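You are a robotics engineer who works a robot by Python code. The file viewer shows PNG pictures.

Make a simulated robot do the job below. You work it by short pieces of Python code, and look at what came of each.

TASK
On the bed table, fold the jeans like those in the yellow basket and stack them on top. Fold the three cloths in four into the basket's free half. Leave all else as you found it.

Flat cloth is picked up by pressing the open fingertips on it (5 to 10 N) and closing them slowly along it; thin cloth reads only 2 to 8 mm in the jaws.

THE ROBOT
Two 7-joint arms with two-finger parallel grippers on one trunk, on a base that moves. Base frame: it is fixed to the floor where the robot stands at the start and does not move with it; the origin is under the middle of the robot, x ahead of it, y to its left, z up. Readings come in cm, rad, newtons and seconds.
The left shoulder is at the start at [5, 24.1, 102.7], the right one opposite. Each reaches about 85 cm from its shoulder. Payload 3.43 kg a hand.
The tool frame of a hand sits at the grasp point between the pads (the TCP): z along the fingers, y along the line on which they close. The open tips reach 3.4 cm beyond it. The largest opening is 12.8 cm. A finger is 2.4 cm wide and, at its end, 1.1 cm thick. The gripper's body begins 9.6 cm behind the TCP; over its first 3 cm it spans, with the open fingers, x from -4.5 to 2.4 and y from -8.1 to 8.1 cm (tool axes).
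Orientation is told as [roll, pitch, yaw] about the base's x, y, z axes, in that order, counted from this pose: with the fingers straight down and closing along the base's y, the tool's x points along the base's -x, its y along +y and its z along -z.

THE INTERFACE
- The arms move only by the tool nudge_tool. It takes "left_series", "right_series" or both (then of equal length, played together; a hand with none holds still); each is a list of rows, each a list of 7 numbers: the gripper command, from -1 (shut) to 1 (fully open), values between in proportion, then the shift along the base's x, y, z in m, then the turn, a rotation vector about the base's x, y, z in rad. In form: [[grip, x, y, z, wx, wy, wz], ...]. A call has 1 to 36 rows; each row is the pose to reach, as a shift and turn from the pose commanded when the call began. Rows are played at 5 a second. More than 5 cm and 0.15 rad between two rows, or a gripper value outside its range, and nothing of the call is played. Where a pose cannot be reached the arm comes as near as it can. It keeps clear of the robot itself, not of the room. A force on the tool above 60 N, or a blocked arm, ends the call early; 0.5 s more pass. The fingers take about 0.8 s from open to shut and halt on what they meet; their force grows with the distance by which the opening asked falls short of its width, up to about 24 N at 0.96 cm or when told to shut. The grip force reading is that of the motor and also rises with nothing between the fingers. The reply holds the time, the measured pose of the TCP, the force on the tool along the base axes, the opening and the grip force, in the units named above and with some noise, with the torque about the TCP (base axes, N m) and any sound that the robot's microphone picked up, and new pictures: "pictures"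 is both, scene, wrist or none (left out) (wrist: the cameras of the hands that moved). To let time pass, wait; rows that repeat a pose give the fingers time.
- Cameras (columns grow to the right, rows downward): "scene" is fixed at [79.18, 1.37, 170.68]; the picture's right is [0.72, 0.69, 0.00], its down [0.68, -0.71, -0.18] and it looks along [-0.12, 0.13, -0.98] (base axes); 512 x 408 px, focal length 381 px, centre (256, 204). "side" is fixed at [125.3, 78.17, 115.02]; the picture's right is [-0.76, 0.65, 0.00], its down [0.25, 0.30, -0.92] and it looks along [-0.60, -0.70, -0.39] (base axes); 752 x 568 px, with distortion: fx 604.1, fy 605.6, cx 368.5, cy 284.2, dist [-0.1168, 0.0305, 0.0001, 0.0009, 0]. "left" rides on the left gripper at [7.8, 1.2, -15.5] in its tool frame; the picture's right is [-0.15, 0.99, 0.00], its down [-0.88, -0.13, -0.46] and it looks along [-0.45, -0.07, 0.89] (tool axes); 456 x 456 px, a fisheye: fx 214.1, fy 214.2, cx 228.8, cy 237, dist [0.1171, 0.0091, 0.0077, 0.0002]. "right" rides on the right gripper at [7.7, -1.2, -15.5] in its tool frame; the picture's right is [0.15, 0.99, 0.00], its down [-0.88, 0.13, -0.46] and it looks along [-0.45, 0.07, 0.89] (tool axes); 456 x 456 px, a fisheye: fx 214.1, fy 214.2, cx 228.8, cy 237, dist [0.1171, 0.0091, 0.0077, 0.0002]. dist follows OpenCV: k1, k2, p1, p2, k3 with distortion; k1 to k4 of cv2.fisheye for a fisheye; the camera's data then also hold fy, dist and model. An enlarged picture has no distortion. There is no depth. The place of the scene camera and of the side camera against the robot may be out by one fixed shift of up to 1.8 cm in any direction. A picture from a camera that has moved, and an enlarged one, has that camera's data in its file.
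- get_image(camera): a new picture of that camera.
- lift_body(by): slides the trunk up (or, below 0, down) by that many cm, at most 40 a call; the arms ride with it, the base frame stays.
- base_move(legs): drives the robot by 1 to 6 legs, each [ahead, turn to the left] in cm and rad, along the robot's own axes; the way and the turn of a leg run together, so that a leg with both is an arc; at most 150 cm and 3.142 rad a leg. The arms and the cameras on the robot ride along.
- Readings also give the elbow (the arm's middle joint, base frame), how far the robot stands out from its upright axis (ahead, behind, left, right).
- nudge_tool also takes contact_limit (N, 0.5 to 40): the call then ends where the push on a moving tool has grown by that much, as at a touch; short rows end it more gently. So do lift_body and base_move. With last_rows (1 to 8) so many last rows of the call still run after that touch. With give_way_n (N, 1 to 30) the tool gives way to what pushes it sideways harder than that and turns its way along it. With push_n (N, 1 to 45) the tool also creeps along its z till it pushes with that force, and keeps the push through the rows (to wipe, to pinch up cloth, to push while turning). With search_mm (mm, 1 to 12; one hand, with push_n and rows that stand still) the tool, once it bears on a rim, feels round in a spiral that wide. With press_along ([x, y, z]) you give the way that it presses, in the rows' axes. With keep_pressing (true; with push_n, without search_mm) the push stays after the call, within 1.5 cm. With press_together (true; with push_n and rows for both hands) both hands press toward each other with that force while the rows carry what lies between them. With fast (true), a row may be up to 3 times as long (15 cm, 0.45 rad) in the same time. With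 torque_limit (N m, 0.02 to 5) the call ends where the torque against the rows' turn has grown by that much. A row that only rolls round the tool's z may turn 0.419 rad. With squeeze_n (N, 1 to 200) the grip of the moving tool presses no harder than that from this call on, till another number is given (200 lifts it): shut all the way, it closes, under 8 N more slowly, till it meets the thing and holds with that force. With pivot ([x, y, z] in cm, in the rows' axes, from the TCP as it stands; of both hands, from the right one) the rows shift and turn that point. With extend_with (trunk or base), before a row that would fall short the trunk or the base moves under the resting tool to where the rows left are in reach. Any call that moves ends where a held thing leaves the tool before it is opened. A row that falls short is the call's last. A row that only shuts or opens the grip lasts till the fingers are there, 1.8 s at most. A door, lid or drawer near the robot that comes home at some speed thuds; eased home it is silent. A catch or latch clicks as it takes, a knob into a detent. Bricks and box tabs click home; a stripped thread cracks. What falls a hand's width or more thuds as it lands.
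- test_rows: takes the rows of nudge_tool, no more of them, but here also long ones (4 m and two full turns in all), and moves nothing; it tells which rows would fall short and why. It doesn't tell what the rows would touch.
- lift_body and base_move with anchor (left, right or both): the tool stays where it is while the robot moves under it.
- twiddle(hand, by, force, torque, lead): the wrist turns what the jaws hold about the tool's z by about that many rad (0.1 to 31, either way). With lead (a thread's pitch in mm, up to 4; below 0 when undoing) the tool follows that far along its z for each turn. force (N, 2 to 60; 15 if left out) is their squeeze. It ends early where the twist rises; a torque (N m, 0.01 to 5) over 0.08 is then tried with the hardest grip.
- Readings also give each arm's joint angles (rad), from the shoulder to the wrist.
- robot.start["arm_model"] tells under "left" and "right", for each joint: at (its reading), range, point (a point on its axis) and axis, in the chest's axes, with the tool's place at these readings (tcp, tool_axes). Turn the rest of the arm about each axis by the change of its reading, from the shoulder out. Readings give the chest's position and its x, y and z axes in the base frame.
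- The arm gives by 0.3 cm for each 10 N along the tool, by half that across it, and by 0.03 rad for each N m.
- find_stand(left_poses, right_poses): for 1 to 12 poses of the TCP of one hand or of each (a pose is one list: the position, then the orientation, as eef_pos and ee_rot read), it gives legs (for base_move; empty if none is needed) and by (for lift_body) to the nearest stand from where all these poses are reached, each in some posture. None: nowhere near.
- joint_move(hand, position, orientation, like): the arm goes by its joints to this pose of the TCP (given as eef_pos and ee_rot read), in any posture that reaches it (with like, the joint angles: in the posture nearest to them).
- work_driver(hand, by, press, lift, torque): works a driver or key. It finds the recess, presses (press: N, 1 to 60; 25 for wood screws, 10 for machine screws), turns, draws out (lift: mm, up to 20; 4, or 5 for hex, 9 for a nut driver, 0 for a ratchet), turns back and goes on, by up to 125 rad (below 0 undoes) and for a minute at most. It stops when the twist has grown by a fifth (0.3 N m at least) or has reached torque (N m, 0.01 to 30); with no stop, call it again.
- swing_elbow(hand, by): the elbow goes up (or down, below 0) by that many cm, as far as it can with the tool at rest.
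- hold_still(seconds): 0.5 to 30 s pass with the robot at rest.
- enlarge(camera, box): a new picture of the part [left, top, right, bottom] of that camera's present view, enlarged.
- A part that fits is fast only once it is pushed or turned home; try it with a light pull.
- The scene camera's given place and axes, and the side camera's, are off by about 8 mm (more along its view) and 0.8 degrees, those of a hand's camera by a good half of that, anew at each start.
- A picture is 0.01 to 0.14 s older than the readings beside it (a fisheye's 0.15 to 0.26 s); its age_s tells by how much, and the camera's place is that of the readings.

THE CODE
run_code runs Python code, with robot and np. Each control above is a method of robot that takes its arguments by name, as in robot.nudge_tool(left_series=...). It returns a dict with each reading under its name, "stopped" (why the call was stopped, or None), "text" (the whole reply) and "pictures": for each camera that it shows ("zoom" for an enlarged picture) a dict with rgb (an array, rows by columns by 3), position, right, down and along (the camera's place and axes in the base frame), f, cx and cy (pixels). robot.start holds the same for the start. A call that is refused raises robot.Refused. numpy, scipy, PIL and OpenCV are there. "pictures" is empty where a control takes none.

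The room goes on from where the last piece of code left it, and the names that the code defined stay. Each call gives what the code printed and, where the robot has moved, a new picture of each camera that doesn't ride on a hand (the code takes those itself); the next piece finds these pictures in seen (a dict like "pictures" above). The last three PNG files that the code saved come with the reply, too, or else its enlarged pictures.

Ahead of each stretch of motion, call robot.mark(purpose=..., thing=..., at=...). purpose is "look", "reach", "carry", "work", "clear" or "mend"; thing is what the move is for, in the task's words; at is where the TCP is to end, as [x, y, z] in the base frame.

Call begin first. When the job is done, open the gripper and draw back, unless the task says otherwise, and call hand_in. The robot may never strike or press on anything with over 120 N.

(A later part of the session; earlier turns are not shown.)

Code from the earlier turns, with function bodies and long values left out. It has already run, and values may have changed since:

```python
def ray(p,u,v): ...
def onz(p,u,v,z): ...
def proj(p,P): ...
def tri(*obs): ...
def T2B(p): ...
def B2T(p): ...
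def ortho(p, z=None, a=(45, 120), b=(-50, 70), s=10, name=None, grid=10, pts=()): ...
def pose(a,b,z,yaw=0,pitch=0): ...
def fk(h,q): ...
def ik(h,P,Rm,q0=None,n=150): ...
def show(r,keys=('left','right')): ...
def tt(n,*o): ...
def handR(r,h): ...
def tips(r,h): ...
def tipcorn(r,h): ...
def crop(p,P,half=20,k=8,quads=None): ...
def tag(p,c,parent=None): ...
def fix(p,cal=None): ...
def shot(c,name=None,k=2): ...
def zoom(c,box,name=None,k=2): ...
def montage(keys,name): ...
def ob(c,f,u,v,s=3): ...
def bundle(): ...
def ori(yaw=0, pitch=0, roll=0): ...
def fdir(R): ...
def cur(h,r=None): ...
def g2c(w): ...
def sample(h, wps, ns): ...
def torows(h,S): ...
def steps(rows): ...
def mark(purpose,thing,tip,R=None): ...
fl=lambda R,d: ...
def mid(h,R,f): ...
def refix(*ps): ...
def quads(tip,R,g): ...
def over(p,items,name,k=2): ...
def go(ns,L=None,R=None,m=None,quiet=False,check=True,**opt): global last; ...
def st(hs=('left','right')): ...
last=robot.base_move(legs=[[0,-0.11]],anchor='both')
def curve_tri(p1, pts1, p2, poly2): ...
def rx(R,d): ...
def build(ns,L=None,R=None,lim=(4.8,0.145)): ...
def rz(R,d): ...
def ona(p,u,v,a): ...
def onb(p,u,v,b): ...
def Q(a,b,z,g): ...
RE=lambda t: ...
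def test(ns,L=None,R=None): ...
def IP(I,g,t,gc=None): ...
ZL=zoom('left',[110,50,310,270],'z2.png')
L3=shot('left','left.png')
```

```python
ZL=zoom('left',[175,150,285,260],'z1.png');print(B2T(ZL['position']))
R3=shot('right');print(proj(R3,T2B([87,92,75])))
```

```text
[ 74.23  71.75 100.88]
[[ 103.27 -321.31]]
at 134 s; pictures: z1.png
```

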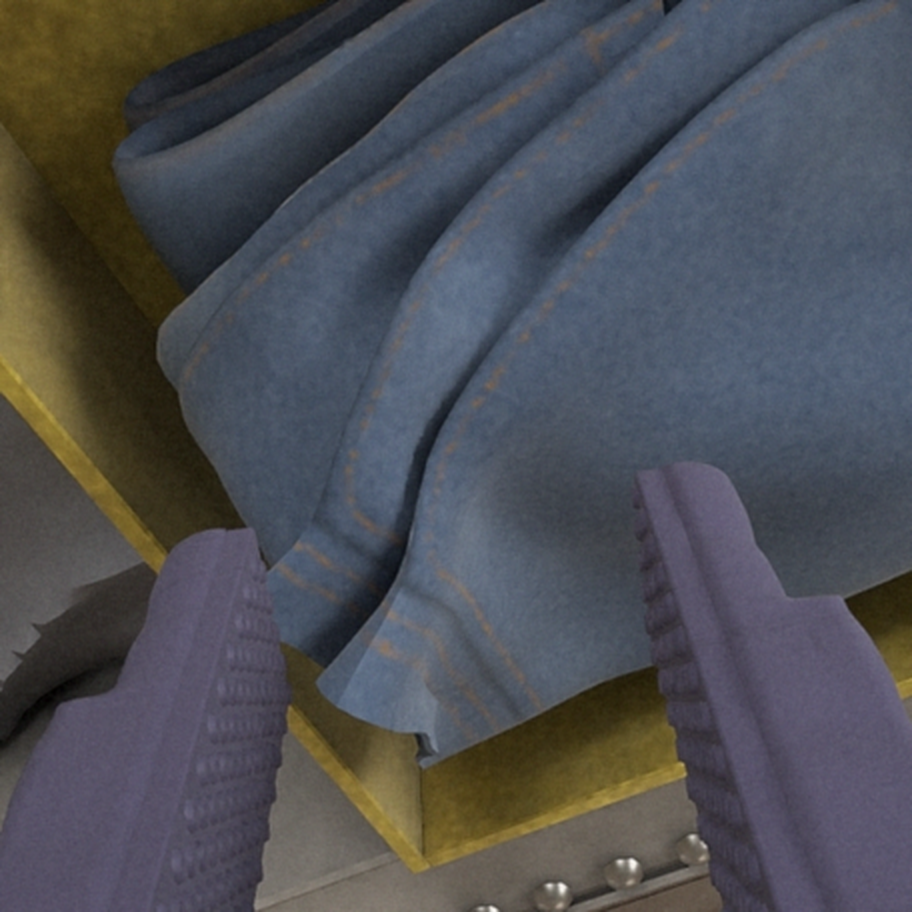

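```python
ZJ=ZL
G1=zoom('scene',[150,195,275,330],'z1.png',2);G2=zoom('scene',[205,230,325,375],'z2.png',2);G3=zoom('scene',[270,255,390,395],'z3.png',2)
```

```text
at 134 s; pictures: z1.png, z2.png, z3.png
```

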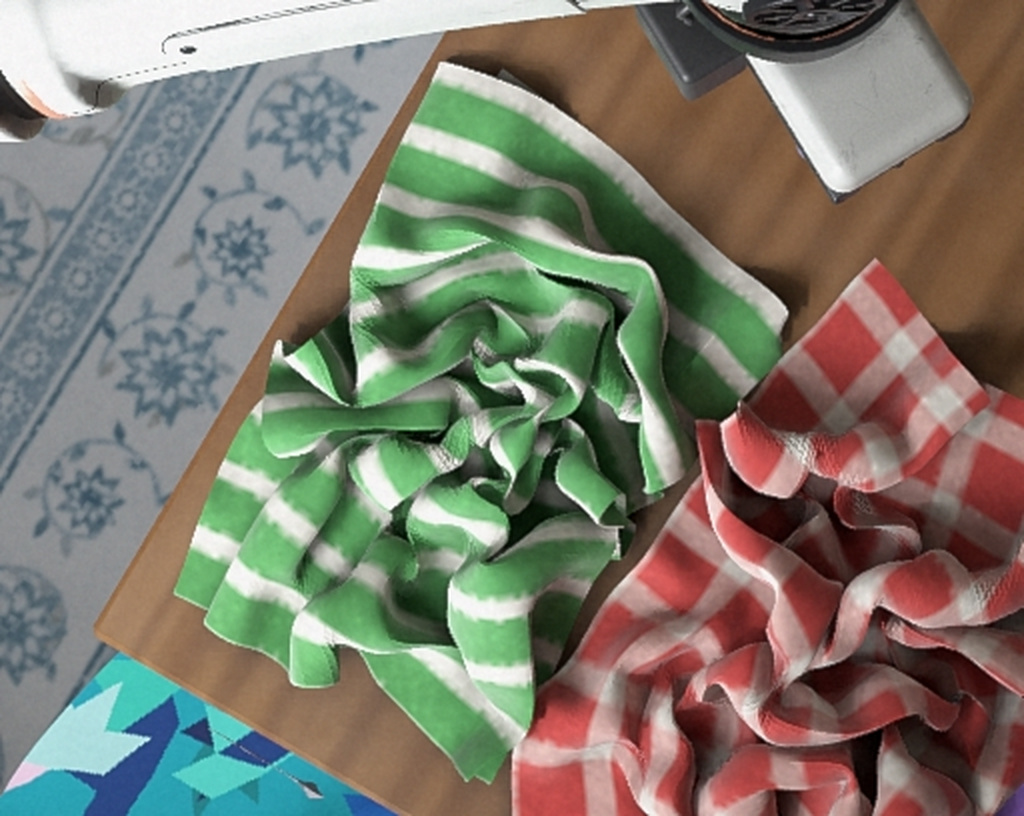

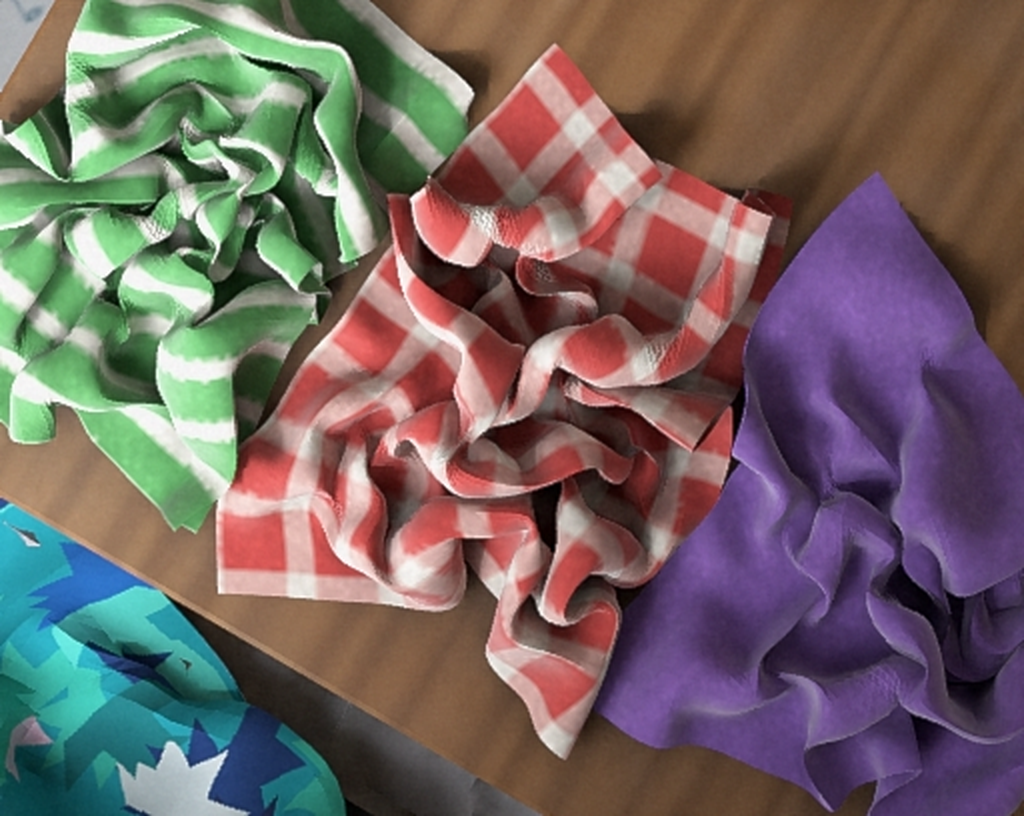

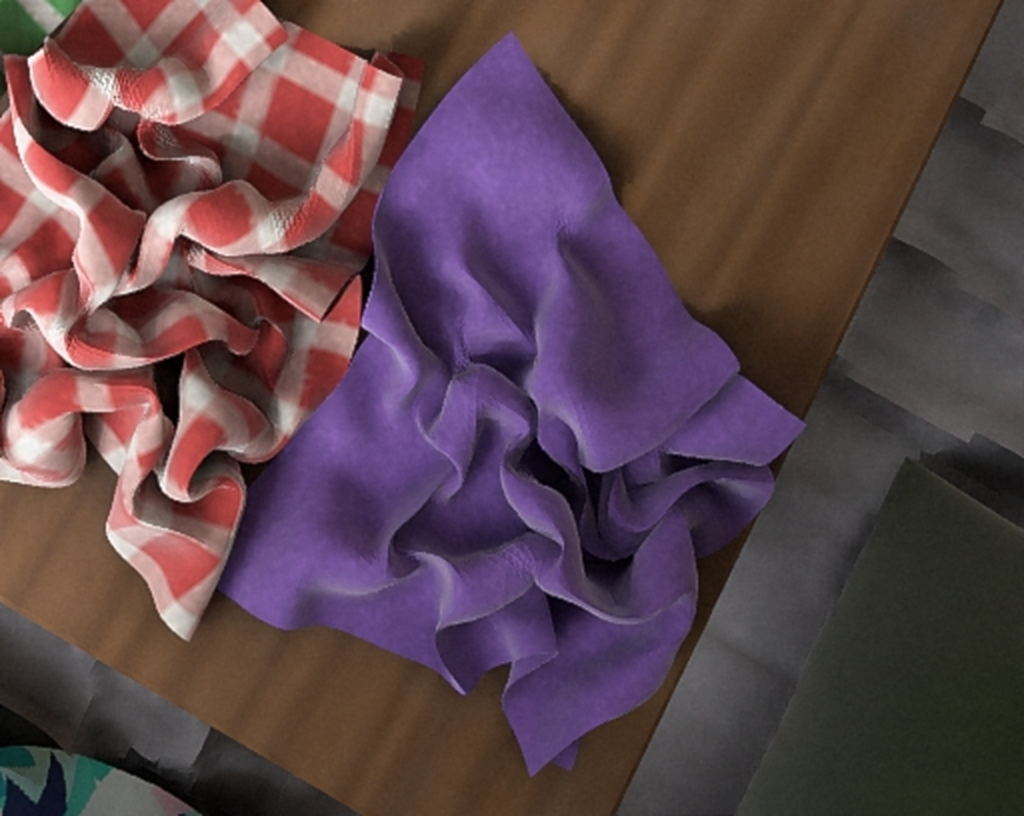

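```python
H1=zoom('side',[225,215,405,325],'z1.png',1.6);H2=zoom('side',[130,245,335,360],'z2.png',1.6);H3=zoom('side',[50,285,275,400],'z3.png',1.6)
```

```text
at 134 s; pictures: z1.png, z2.png, z3.png
```

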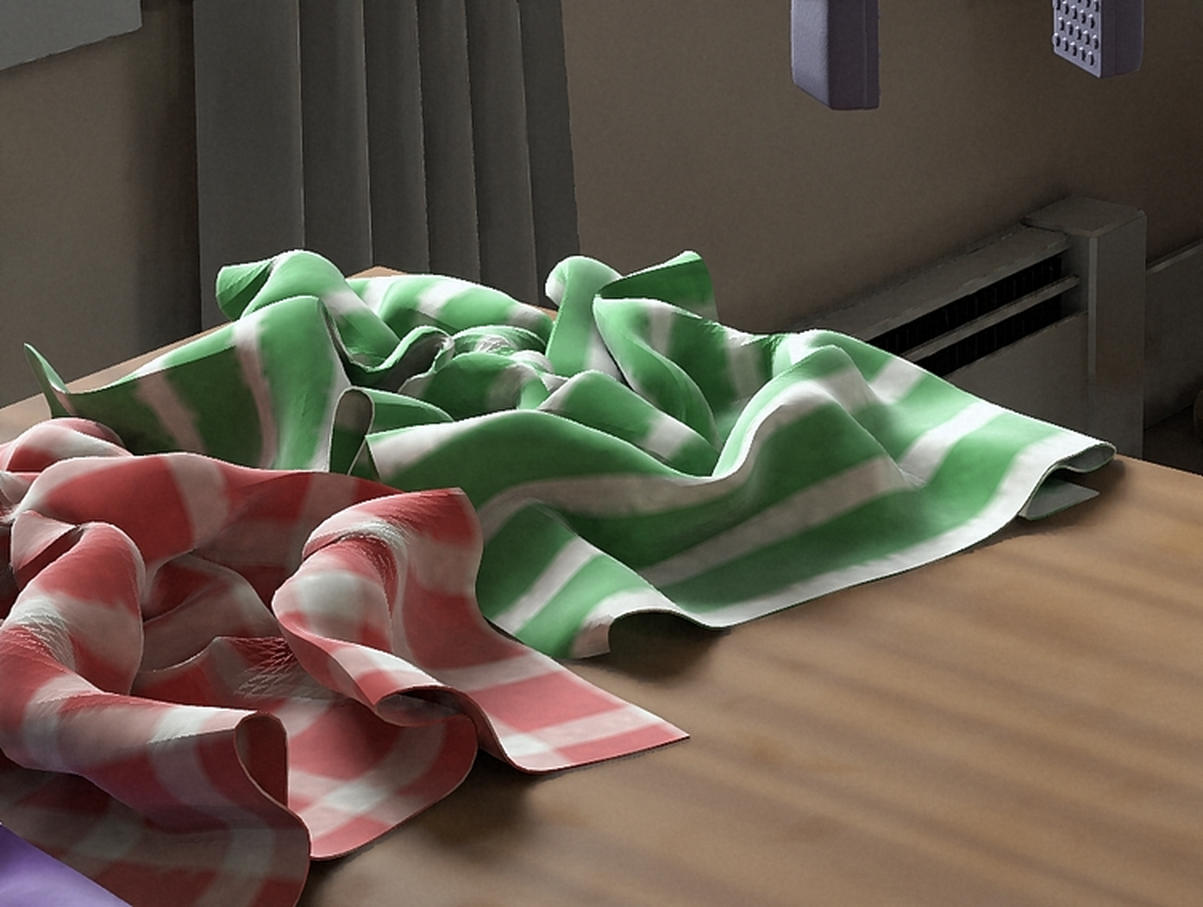

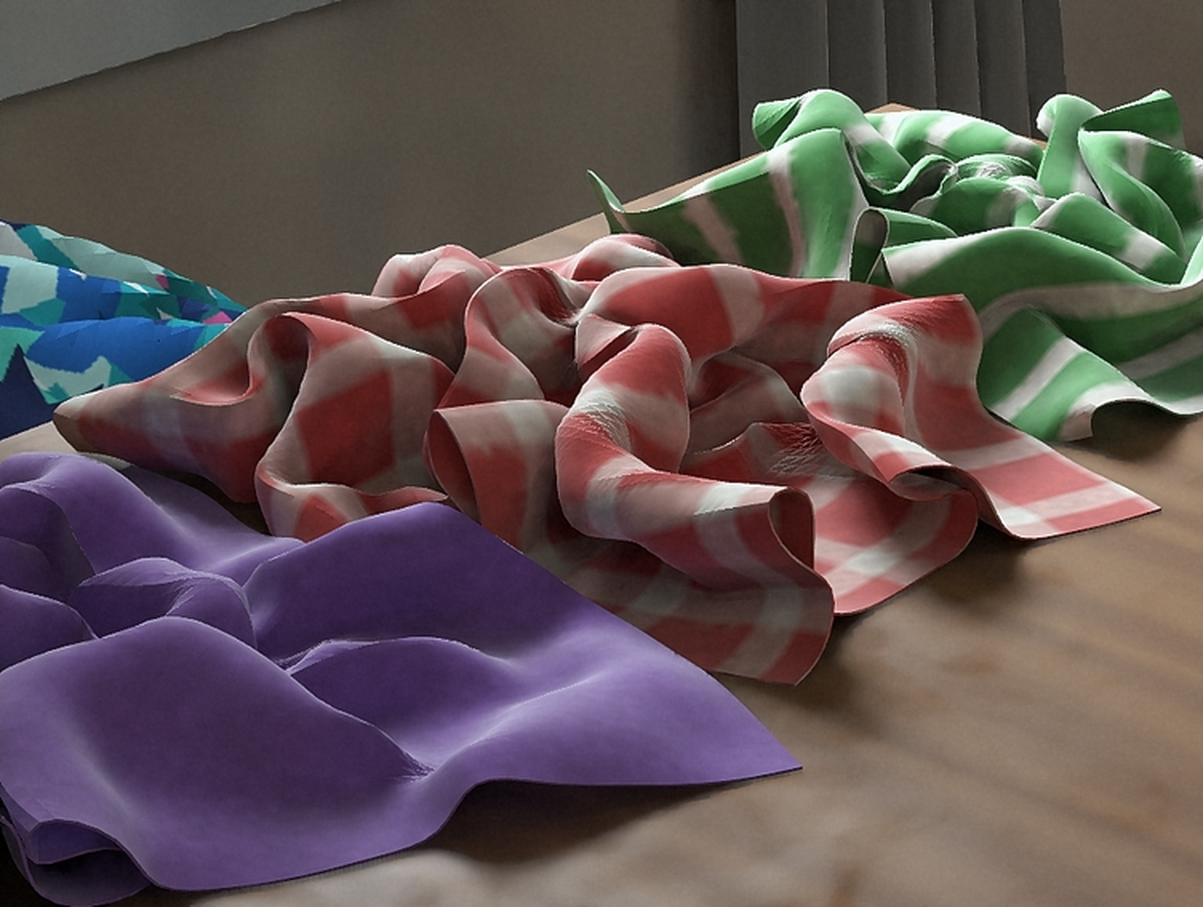

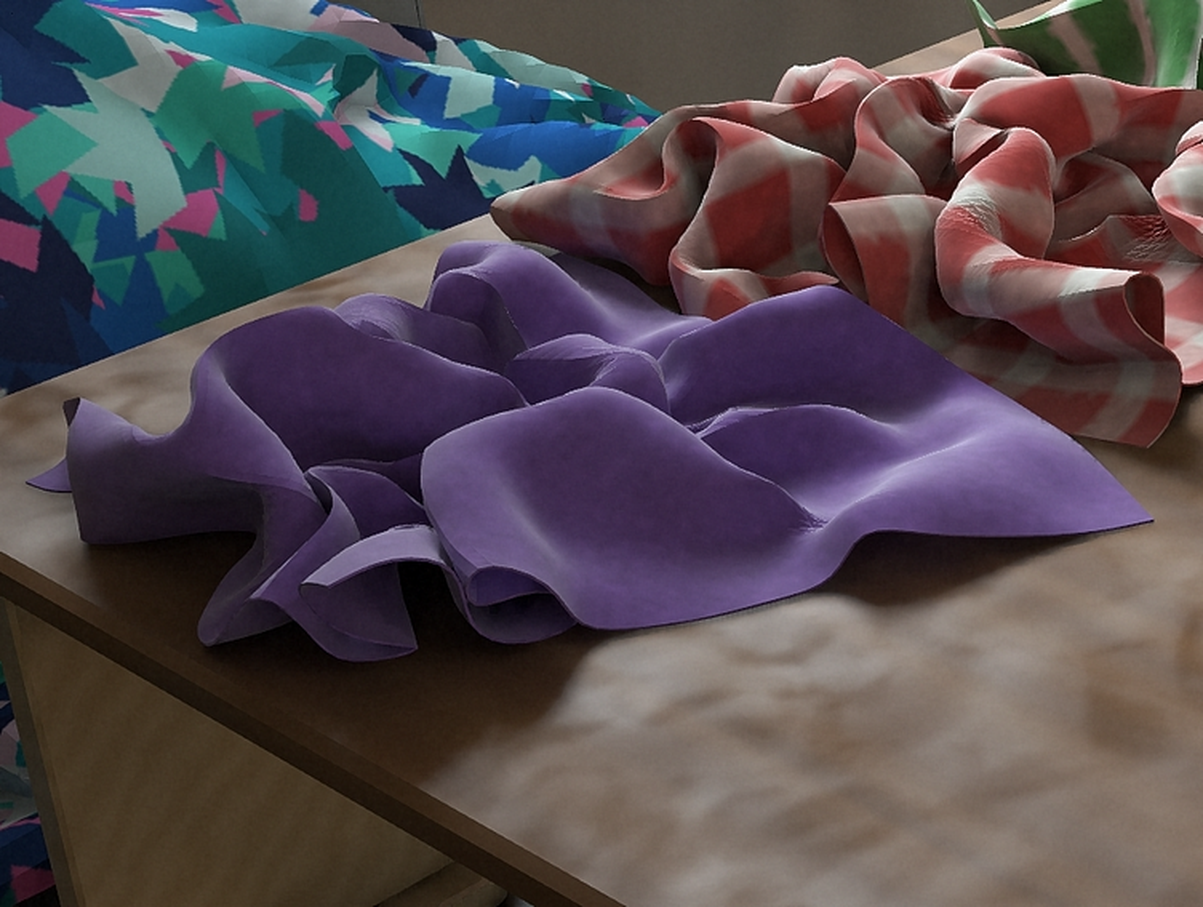

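```python
print(B2T(onz(G2,555/2,44/2,75.7)),B2T(onz(G2,219/2,592/2,75.7)))
RS=ori(-50)
go([7,4],L=[((77,72,88),rz(ori(0,10),62),4),((76,66,87),rz(ori(0,8),58),3.5)],R=[((79,-10.5,81),mid('right',RS,.85),0.5),((79.6,-11.3,76.4),RS,0)],m=('reach','red cloth','right'))
L3=shot('left','left.png');ZL=zoom('left',[190,150,330,290],'z1.png');ZR=zoom('right',[150,130,310,290],'z2.png')
```

```text
[78.27 -9.26 75.7 ] [ 76.69 -36.76  75.7 ]
t 136.6 stopped: None chest z 102.57
  left tip [76.02 65.94 87.  ] ypr [58.3  8.1  0.2] F [ 0.5  -0.45  0.  ] gap 3.65 gf 0.1 q [ 1.7   1.04 -1.4   1.6   1.5  -1.86  1.56] elb [ 49.11  77.01 105.2 ]
  right tip [ 79.57 -11.33  76.39] ypr [-50.2   0.2   0. ] F [-1.33  1.6   1.5 ] gap 0.0 gf 18.8 q [ 1.74  0.89 -1.81  1.29 -1.44  1.49 -1.9 ] elb [ 50.85 -20.04 105.5 ]
at 137 s; pictures: scene, side, left.png, z1.png, z2.png
```

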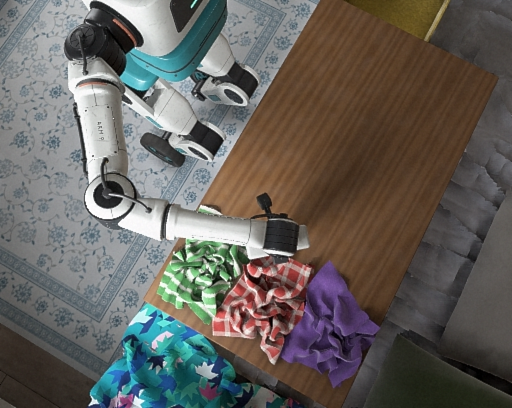

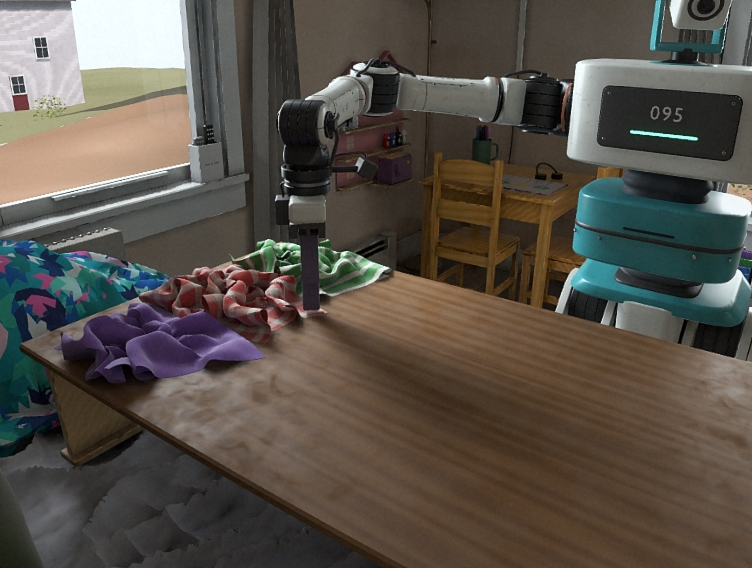

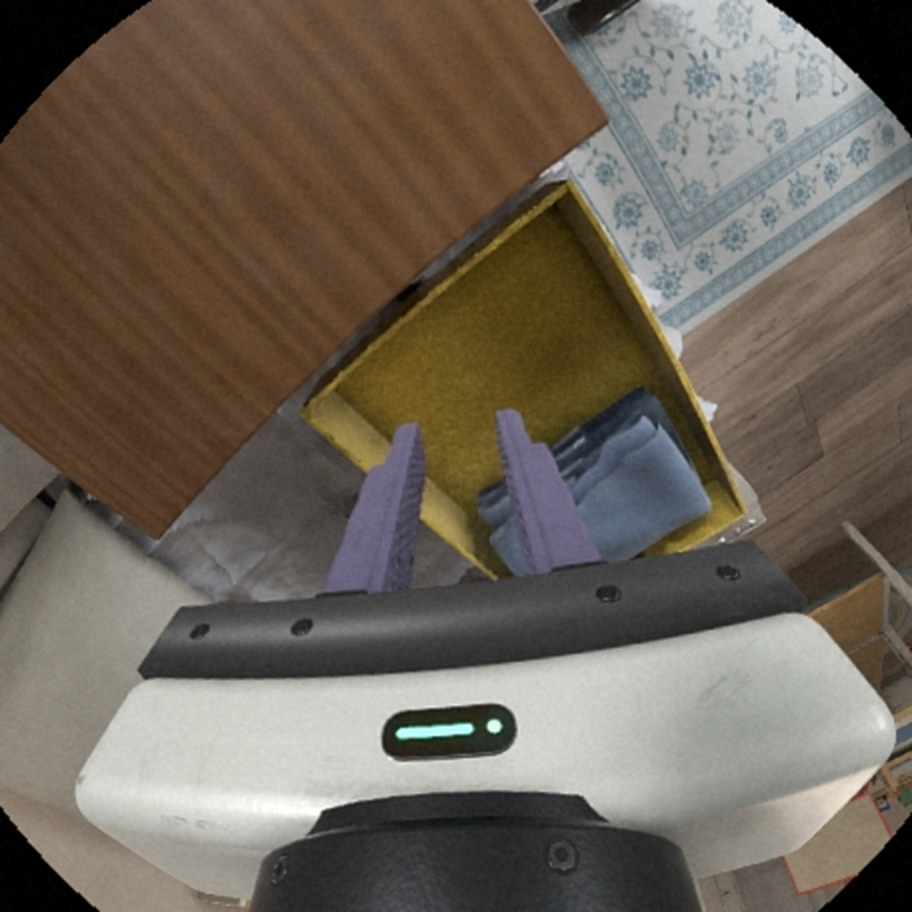

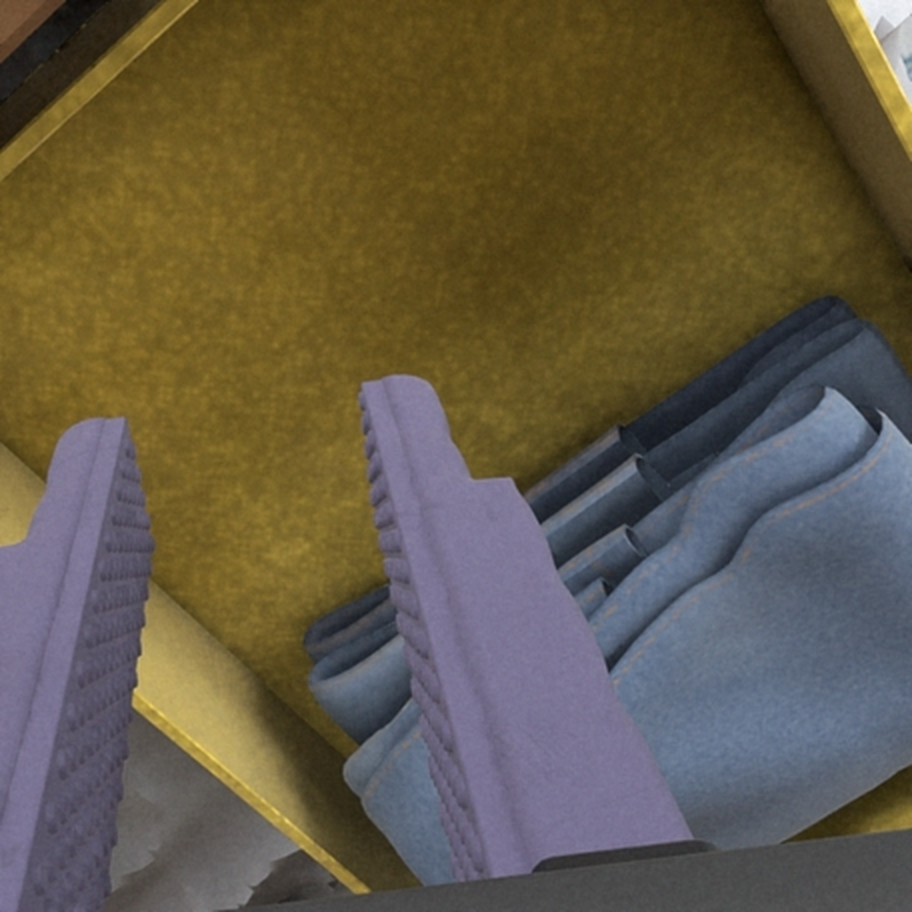

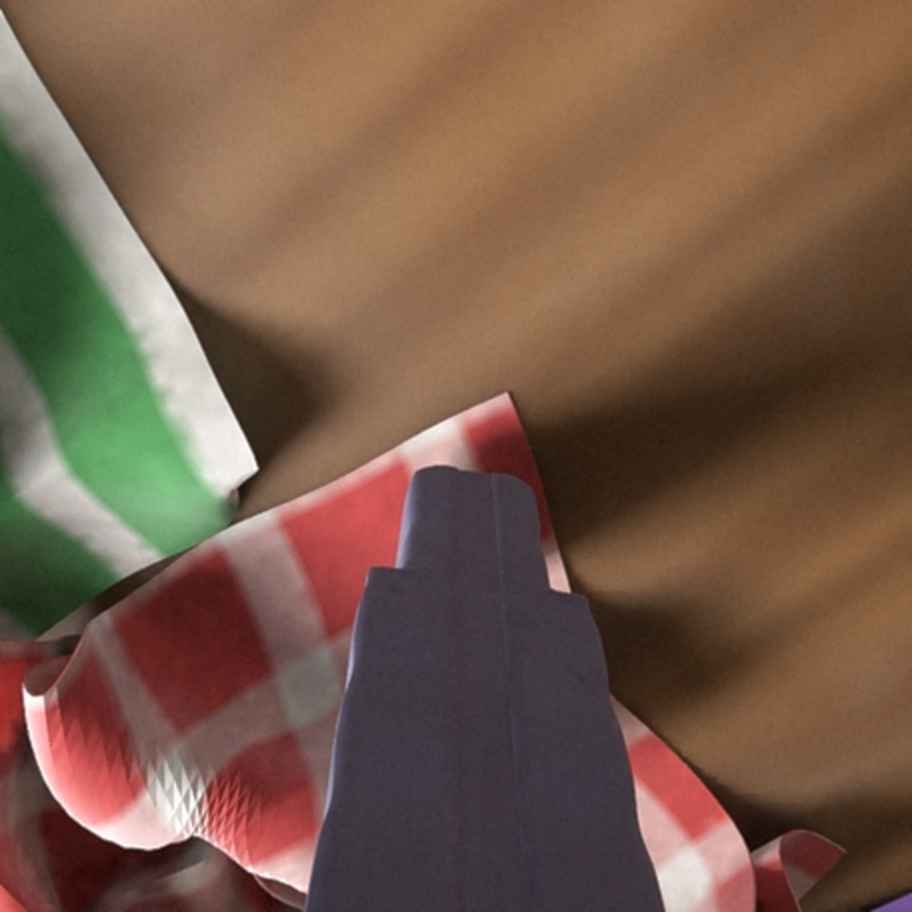

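```python
pr,_=cur('right')
go([4,16],R=[(None,None,0),(pr+[0,41,0],None,0)],m=('carry','red cloth'),push_n=5,press_along=[0,0,-1])
S2=shot('scene');ortho(S2,z=76,name='o.png',a=(55,115),b=(-42,45),s=14,grid=5);R3=shot('right','right.png')
```

```text
t 141.1 stopped: None chest z 102.58
  right tip [79.48 29.68 75.65] ypr [-50.2   0.4  -0.3] F [-0.11 -0.8   6.1 ] gap 0.0 gf 19.0 q [ 1.64 -0.04 -1.71  0.98 -1.44  1.5  -1.27] elb [ 61.45   6.   104.5 ]
at 141 s; pictures: scene, side, o.png, right.png
```

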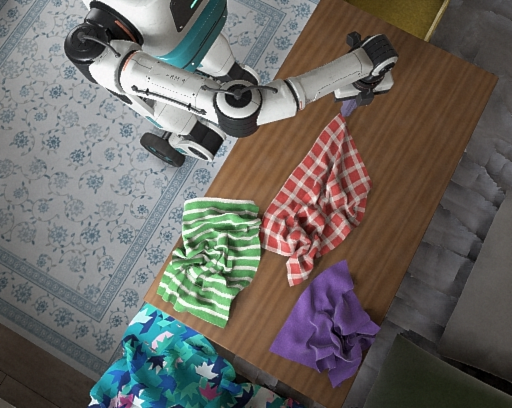

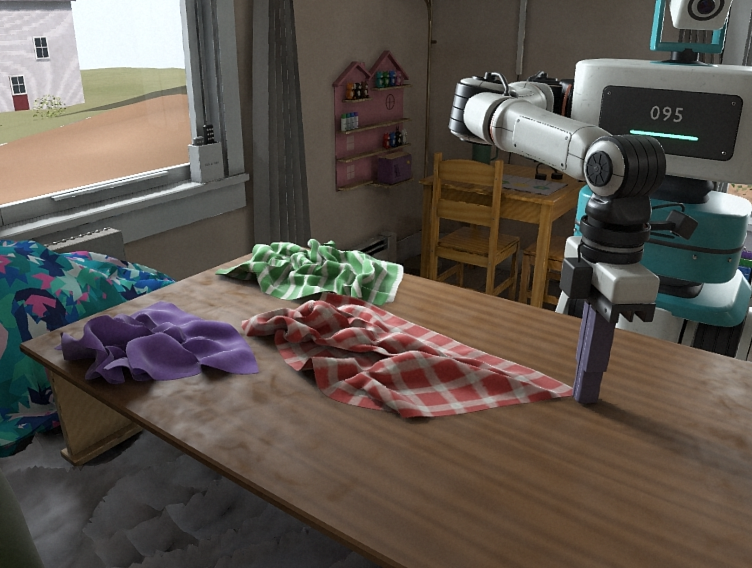

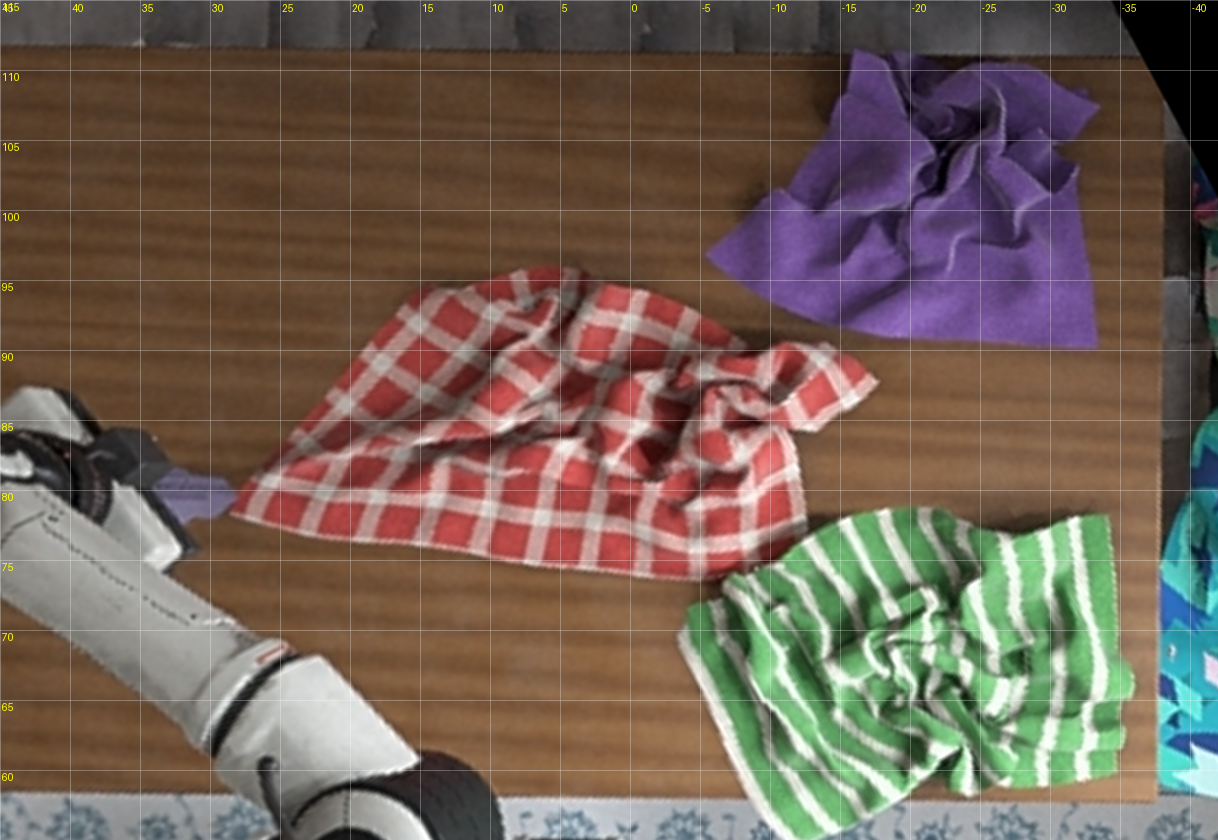

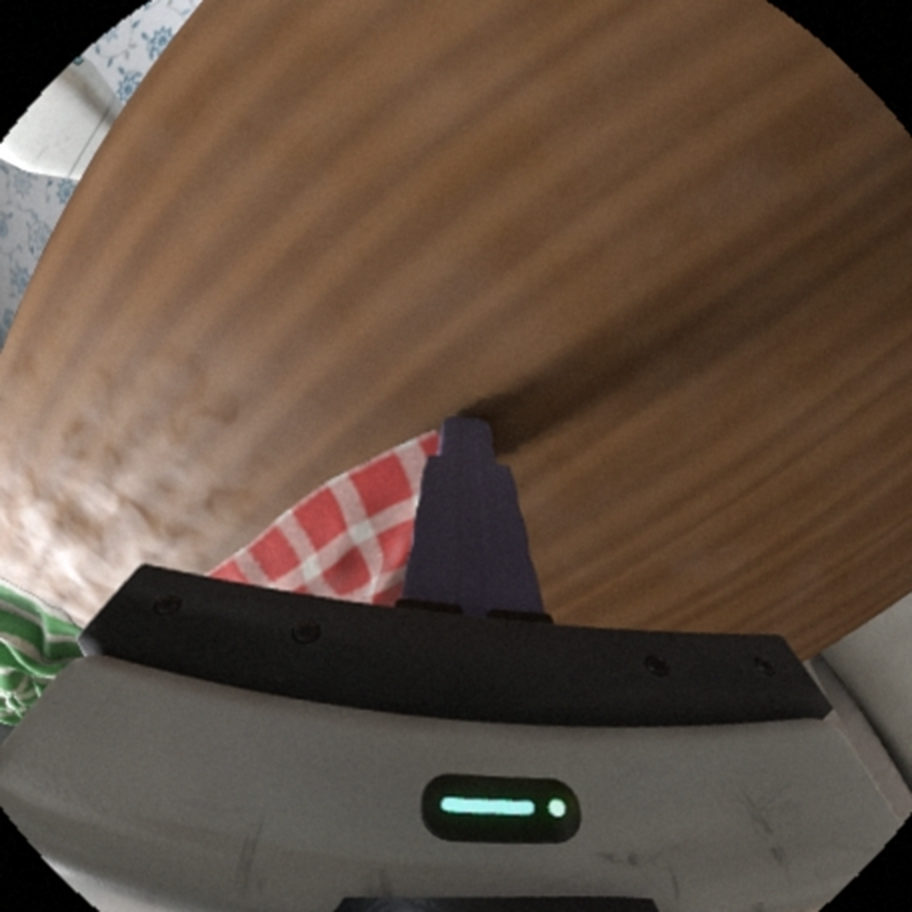

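```python
RL=ori(25)
go([2,6,5,3],R=[((79.3,29,78.5),None,0),((76,8,83),ori(-50),3),((73,0,84),ori(-48),3),(None,None,3)],L=[((76.3,64,86.5),None,3),((78,45,83),ori(36),3),((79,28,80.5),RL,3),((79.2,26.4,79),RL,3)],m=('reach','red cloth','left'))
ZL=zoom('left',[150,140,310,300]);over(ZL,[((79.2,26.0,75.7),RL,3)],'z1.png');ortho(ZL,z=75.7,a=(72,88),b=(16,32),s=50,grid=1,name='o.png');R3=shot('right','right.png')
```

```text
t 144.8 stopped: None chest z 102.64
  left tip [79.21 26.48 78.98] ypr [25.   0.1  0. ] F [-0.1  -0.39  0.8 ] gap 3.04 gf 0.1 q [ 1.57  0.08 -1.45  1.11  1.52 -1.68  1.49] elb [ 62.62  51.34 102.9 ]
  right tip [73.07 -0.03 83.77] ypr [-47.9  -0.5   0.3] F [ 0.05  0.19 -0.6 ] gap 2.99 gf 0.0 q [ 1.83  0.89 -1.66  1.69 -1.39  1.65 -1.52] elb [ 50.56 -19.96 107.8 ]
at 145 s; pictures: scene, side, z1.png, o.png, right.png
```

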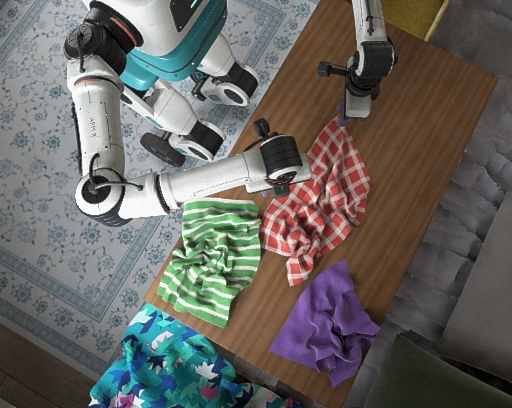

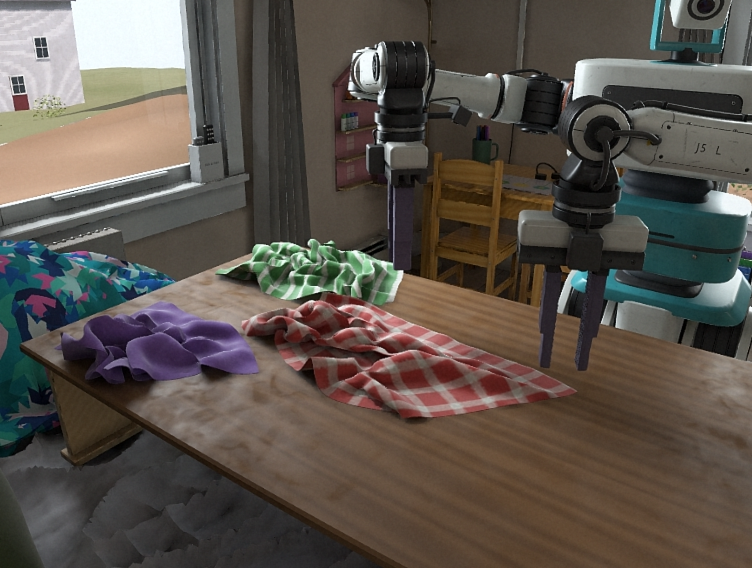

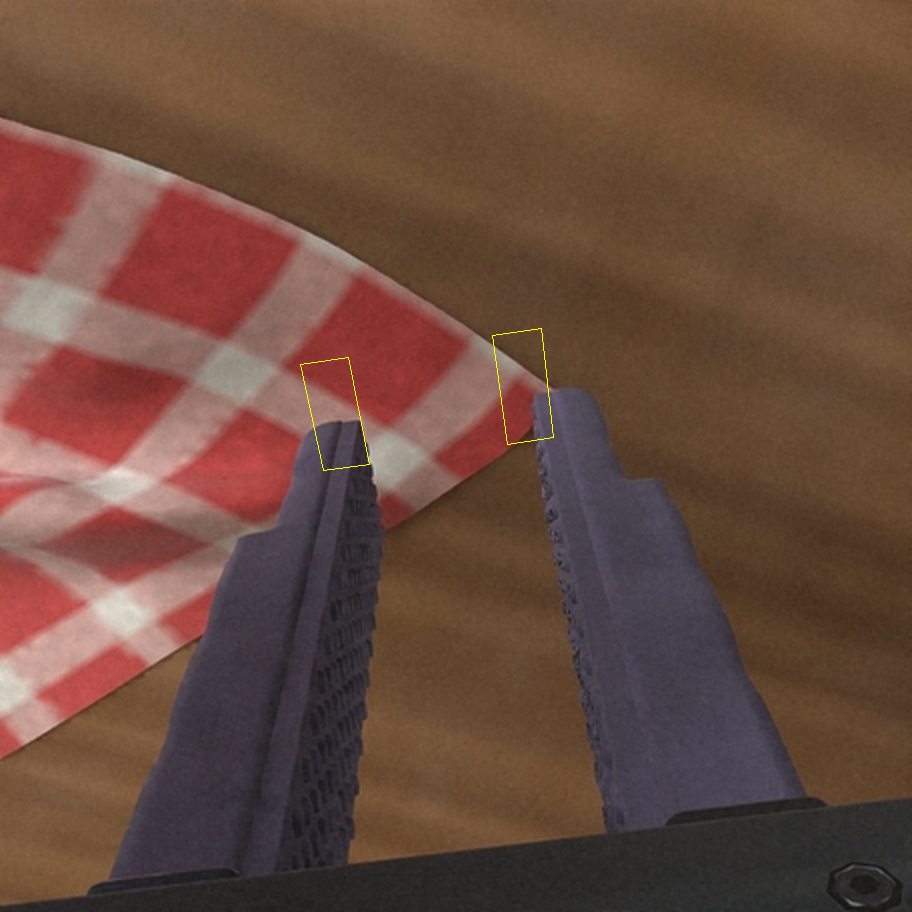

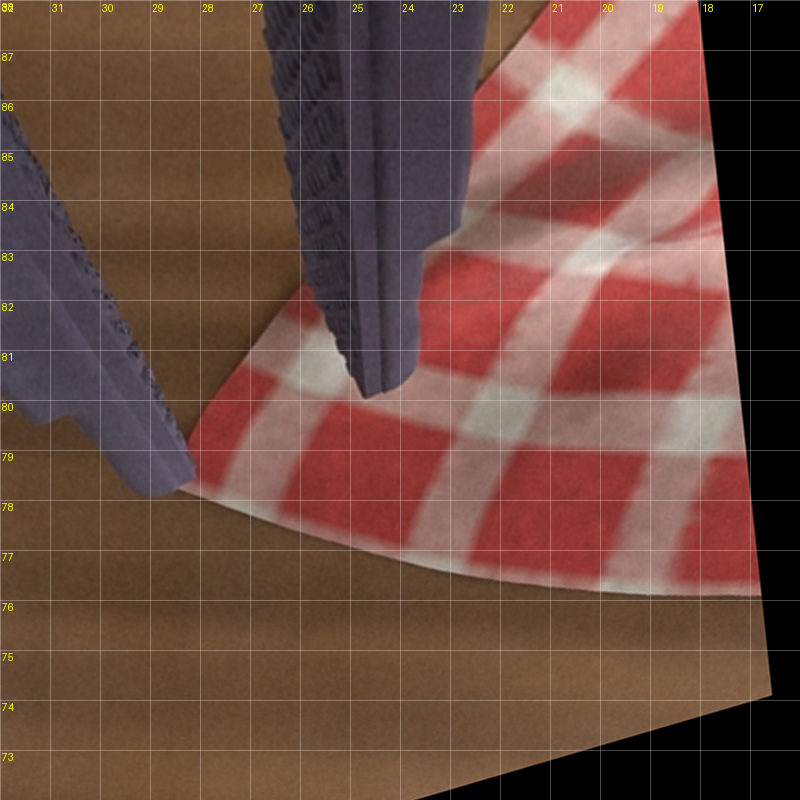

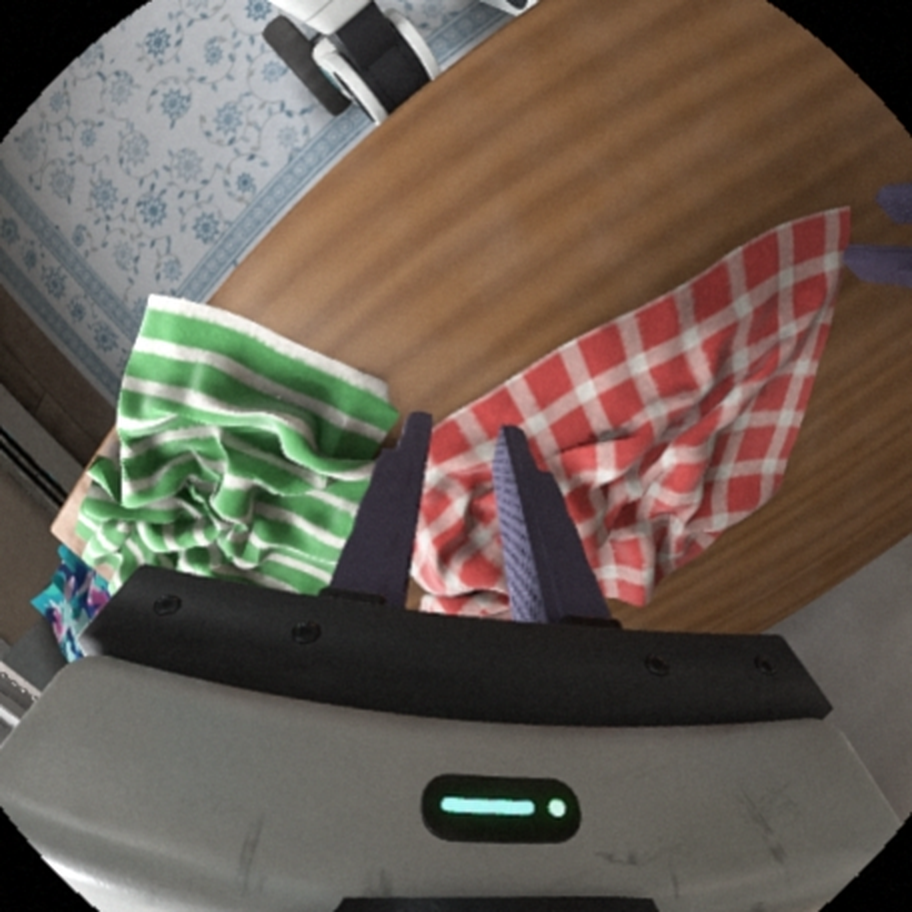

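```python
def pinch(thing,L=None,R=None,z=76.1,force=7,n=3,nc=6):
    # each: (a,b,Rot,opening,unit vector toward the inner finger)
    W={k:v for k,v in (('L',L),('R',R)) if v}
    go([n],**{k:[((v[0],v[1],z),v[2],v[3])] for k,v in W.items()},m=('reach',thing),quiet=True)
    P={k:cur({'L':'left','R':'right'}[k])[0] for k in W}
    return go([3,nc,1],**{k:[(None,None,None),(P[k]+np.r_[np.array(v[4])*(v[3]-.4)/2,0],None,0),(None,None,0)] for k,v in W.items()},push_n=force,press_along=[0,0,-1])
def u(deg): return np.array([np.cos(np.radians(deg)),np.sin(np.radians(deg))])
pinch('red cloth',L=(79.25,25.7,ori(21),3.0,u(21-90)))
ZL=zoom('left',[170,160,290,280],'z1.png')
if last['left_finger_gap']>0.1:
    go([2,7],L=[(cur('left')[0]+[0,0.5,2],None,0),((78,48,79),rx(ori(21),-15),0)],m=('carry','red cloth'))
S2=shot('scene');ortho(S2,z=76,name='o.png',a=(52,112),b=(-30,55),s=14,grid=5);R3=shot('right','right.png')
```

```text
t 148.2 stopped: None chest z 102.44
  left tip [79.74 24.56 75.72] ypr [21.2 -0.   0.2] F [-0.31  3.09  8.5 ] gap 0.0 gf 18.7 q [ 1.54  0.01 -1.51  1.01  1.51 -1.61  1.39] elb [ 62.51  48.99 101.6 ]
at 148 s; pictures: scene, side, z1.png, o.png, right.png
```

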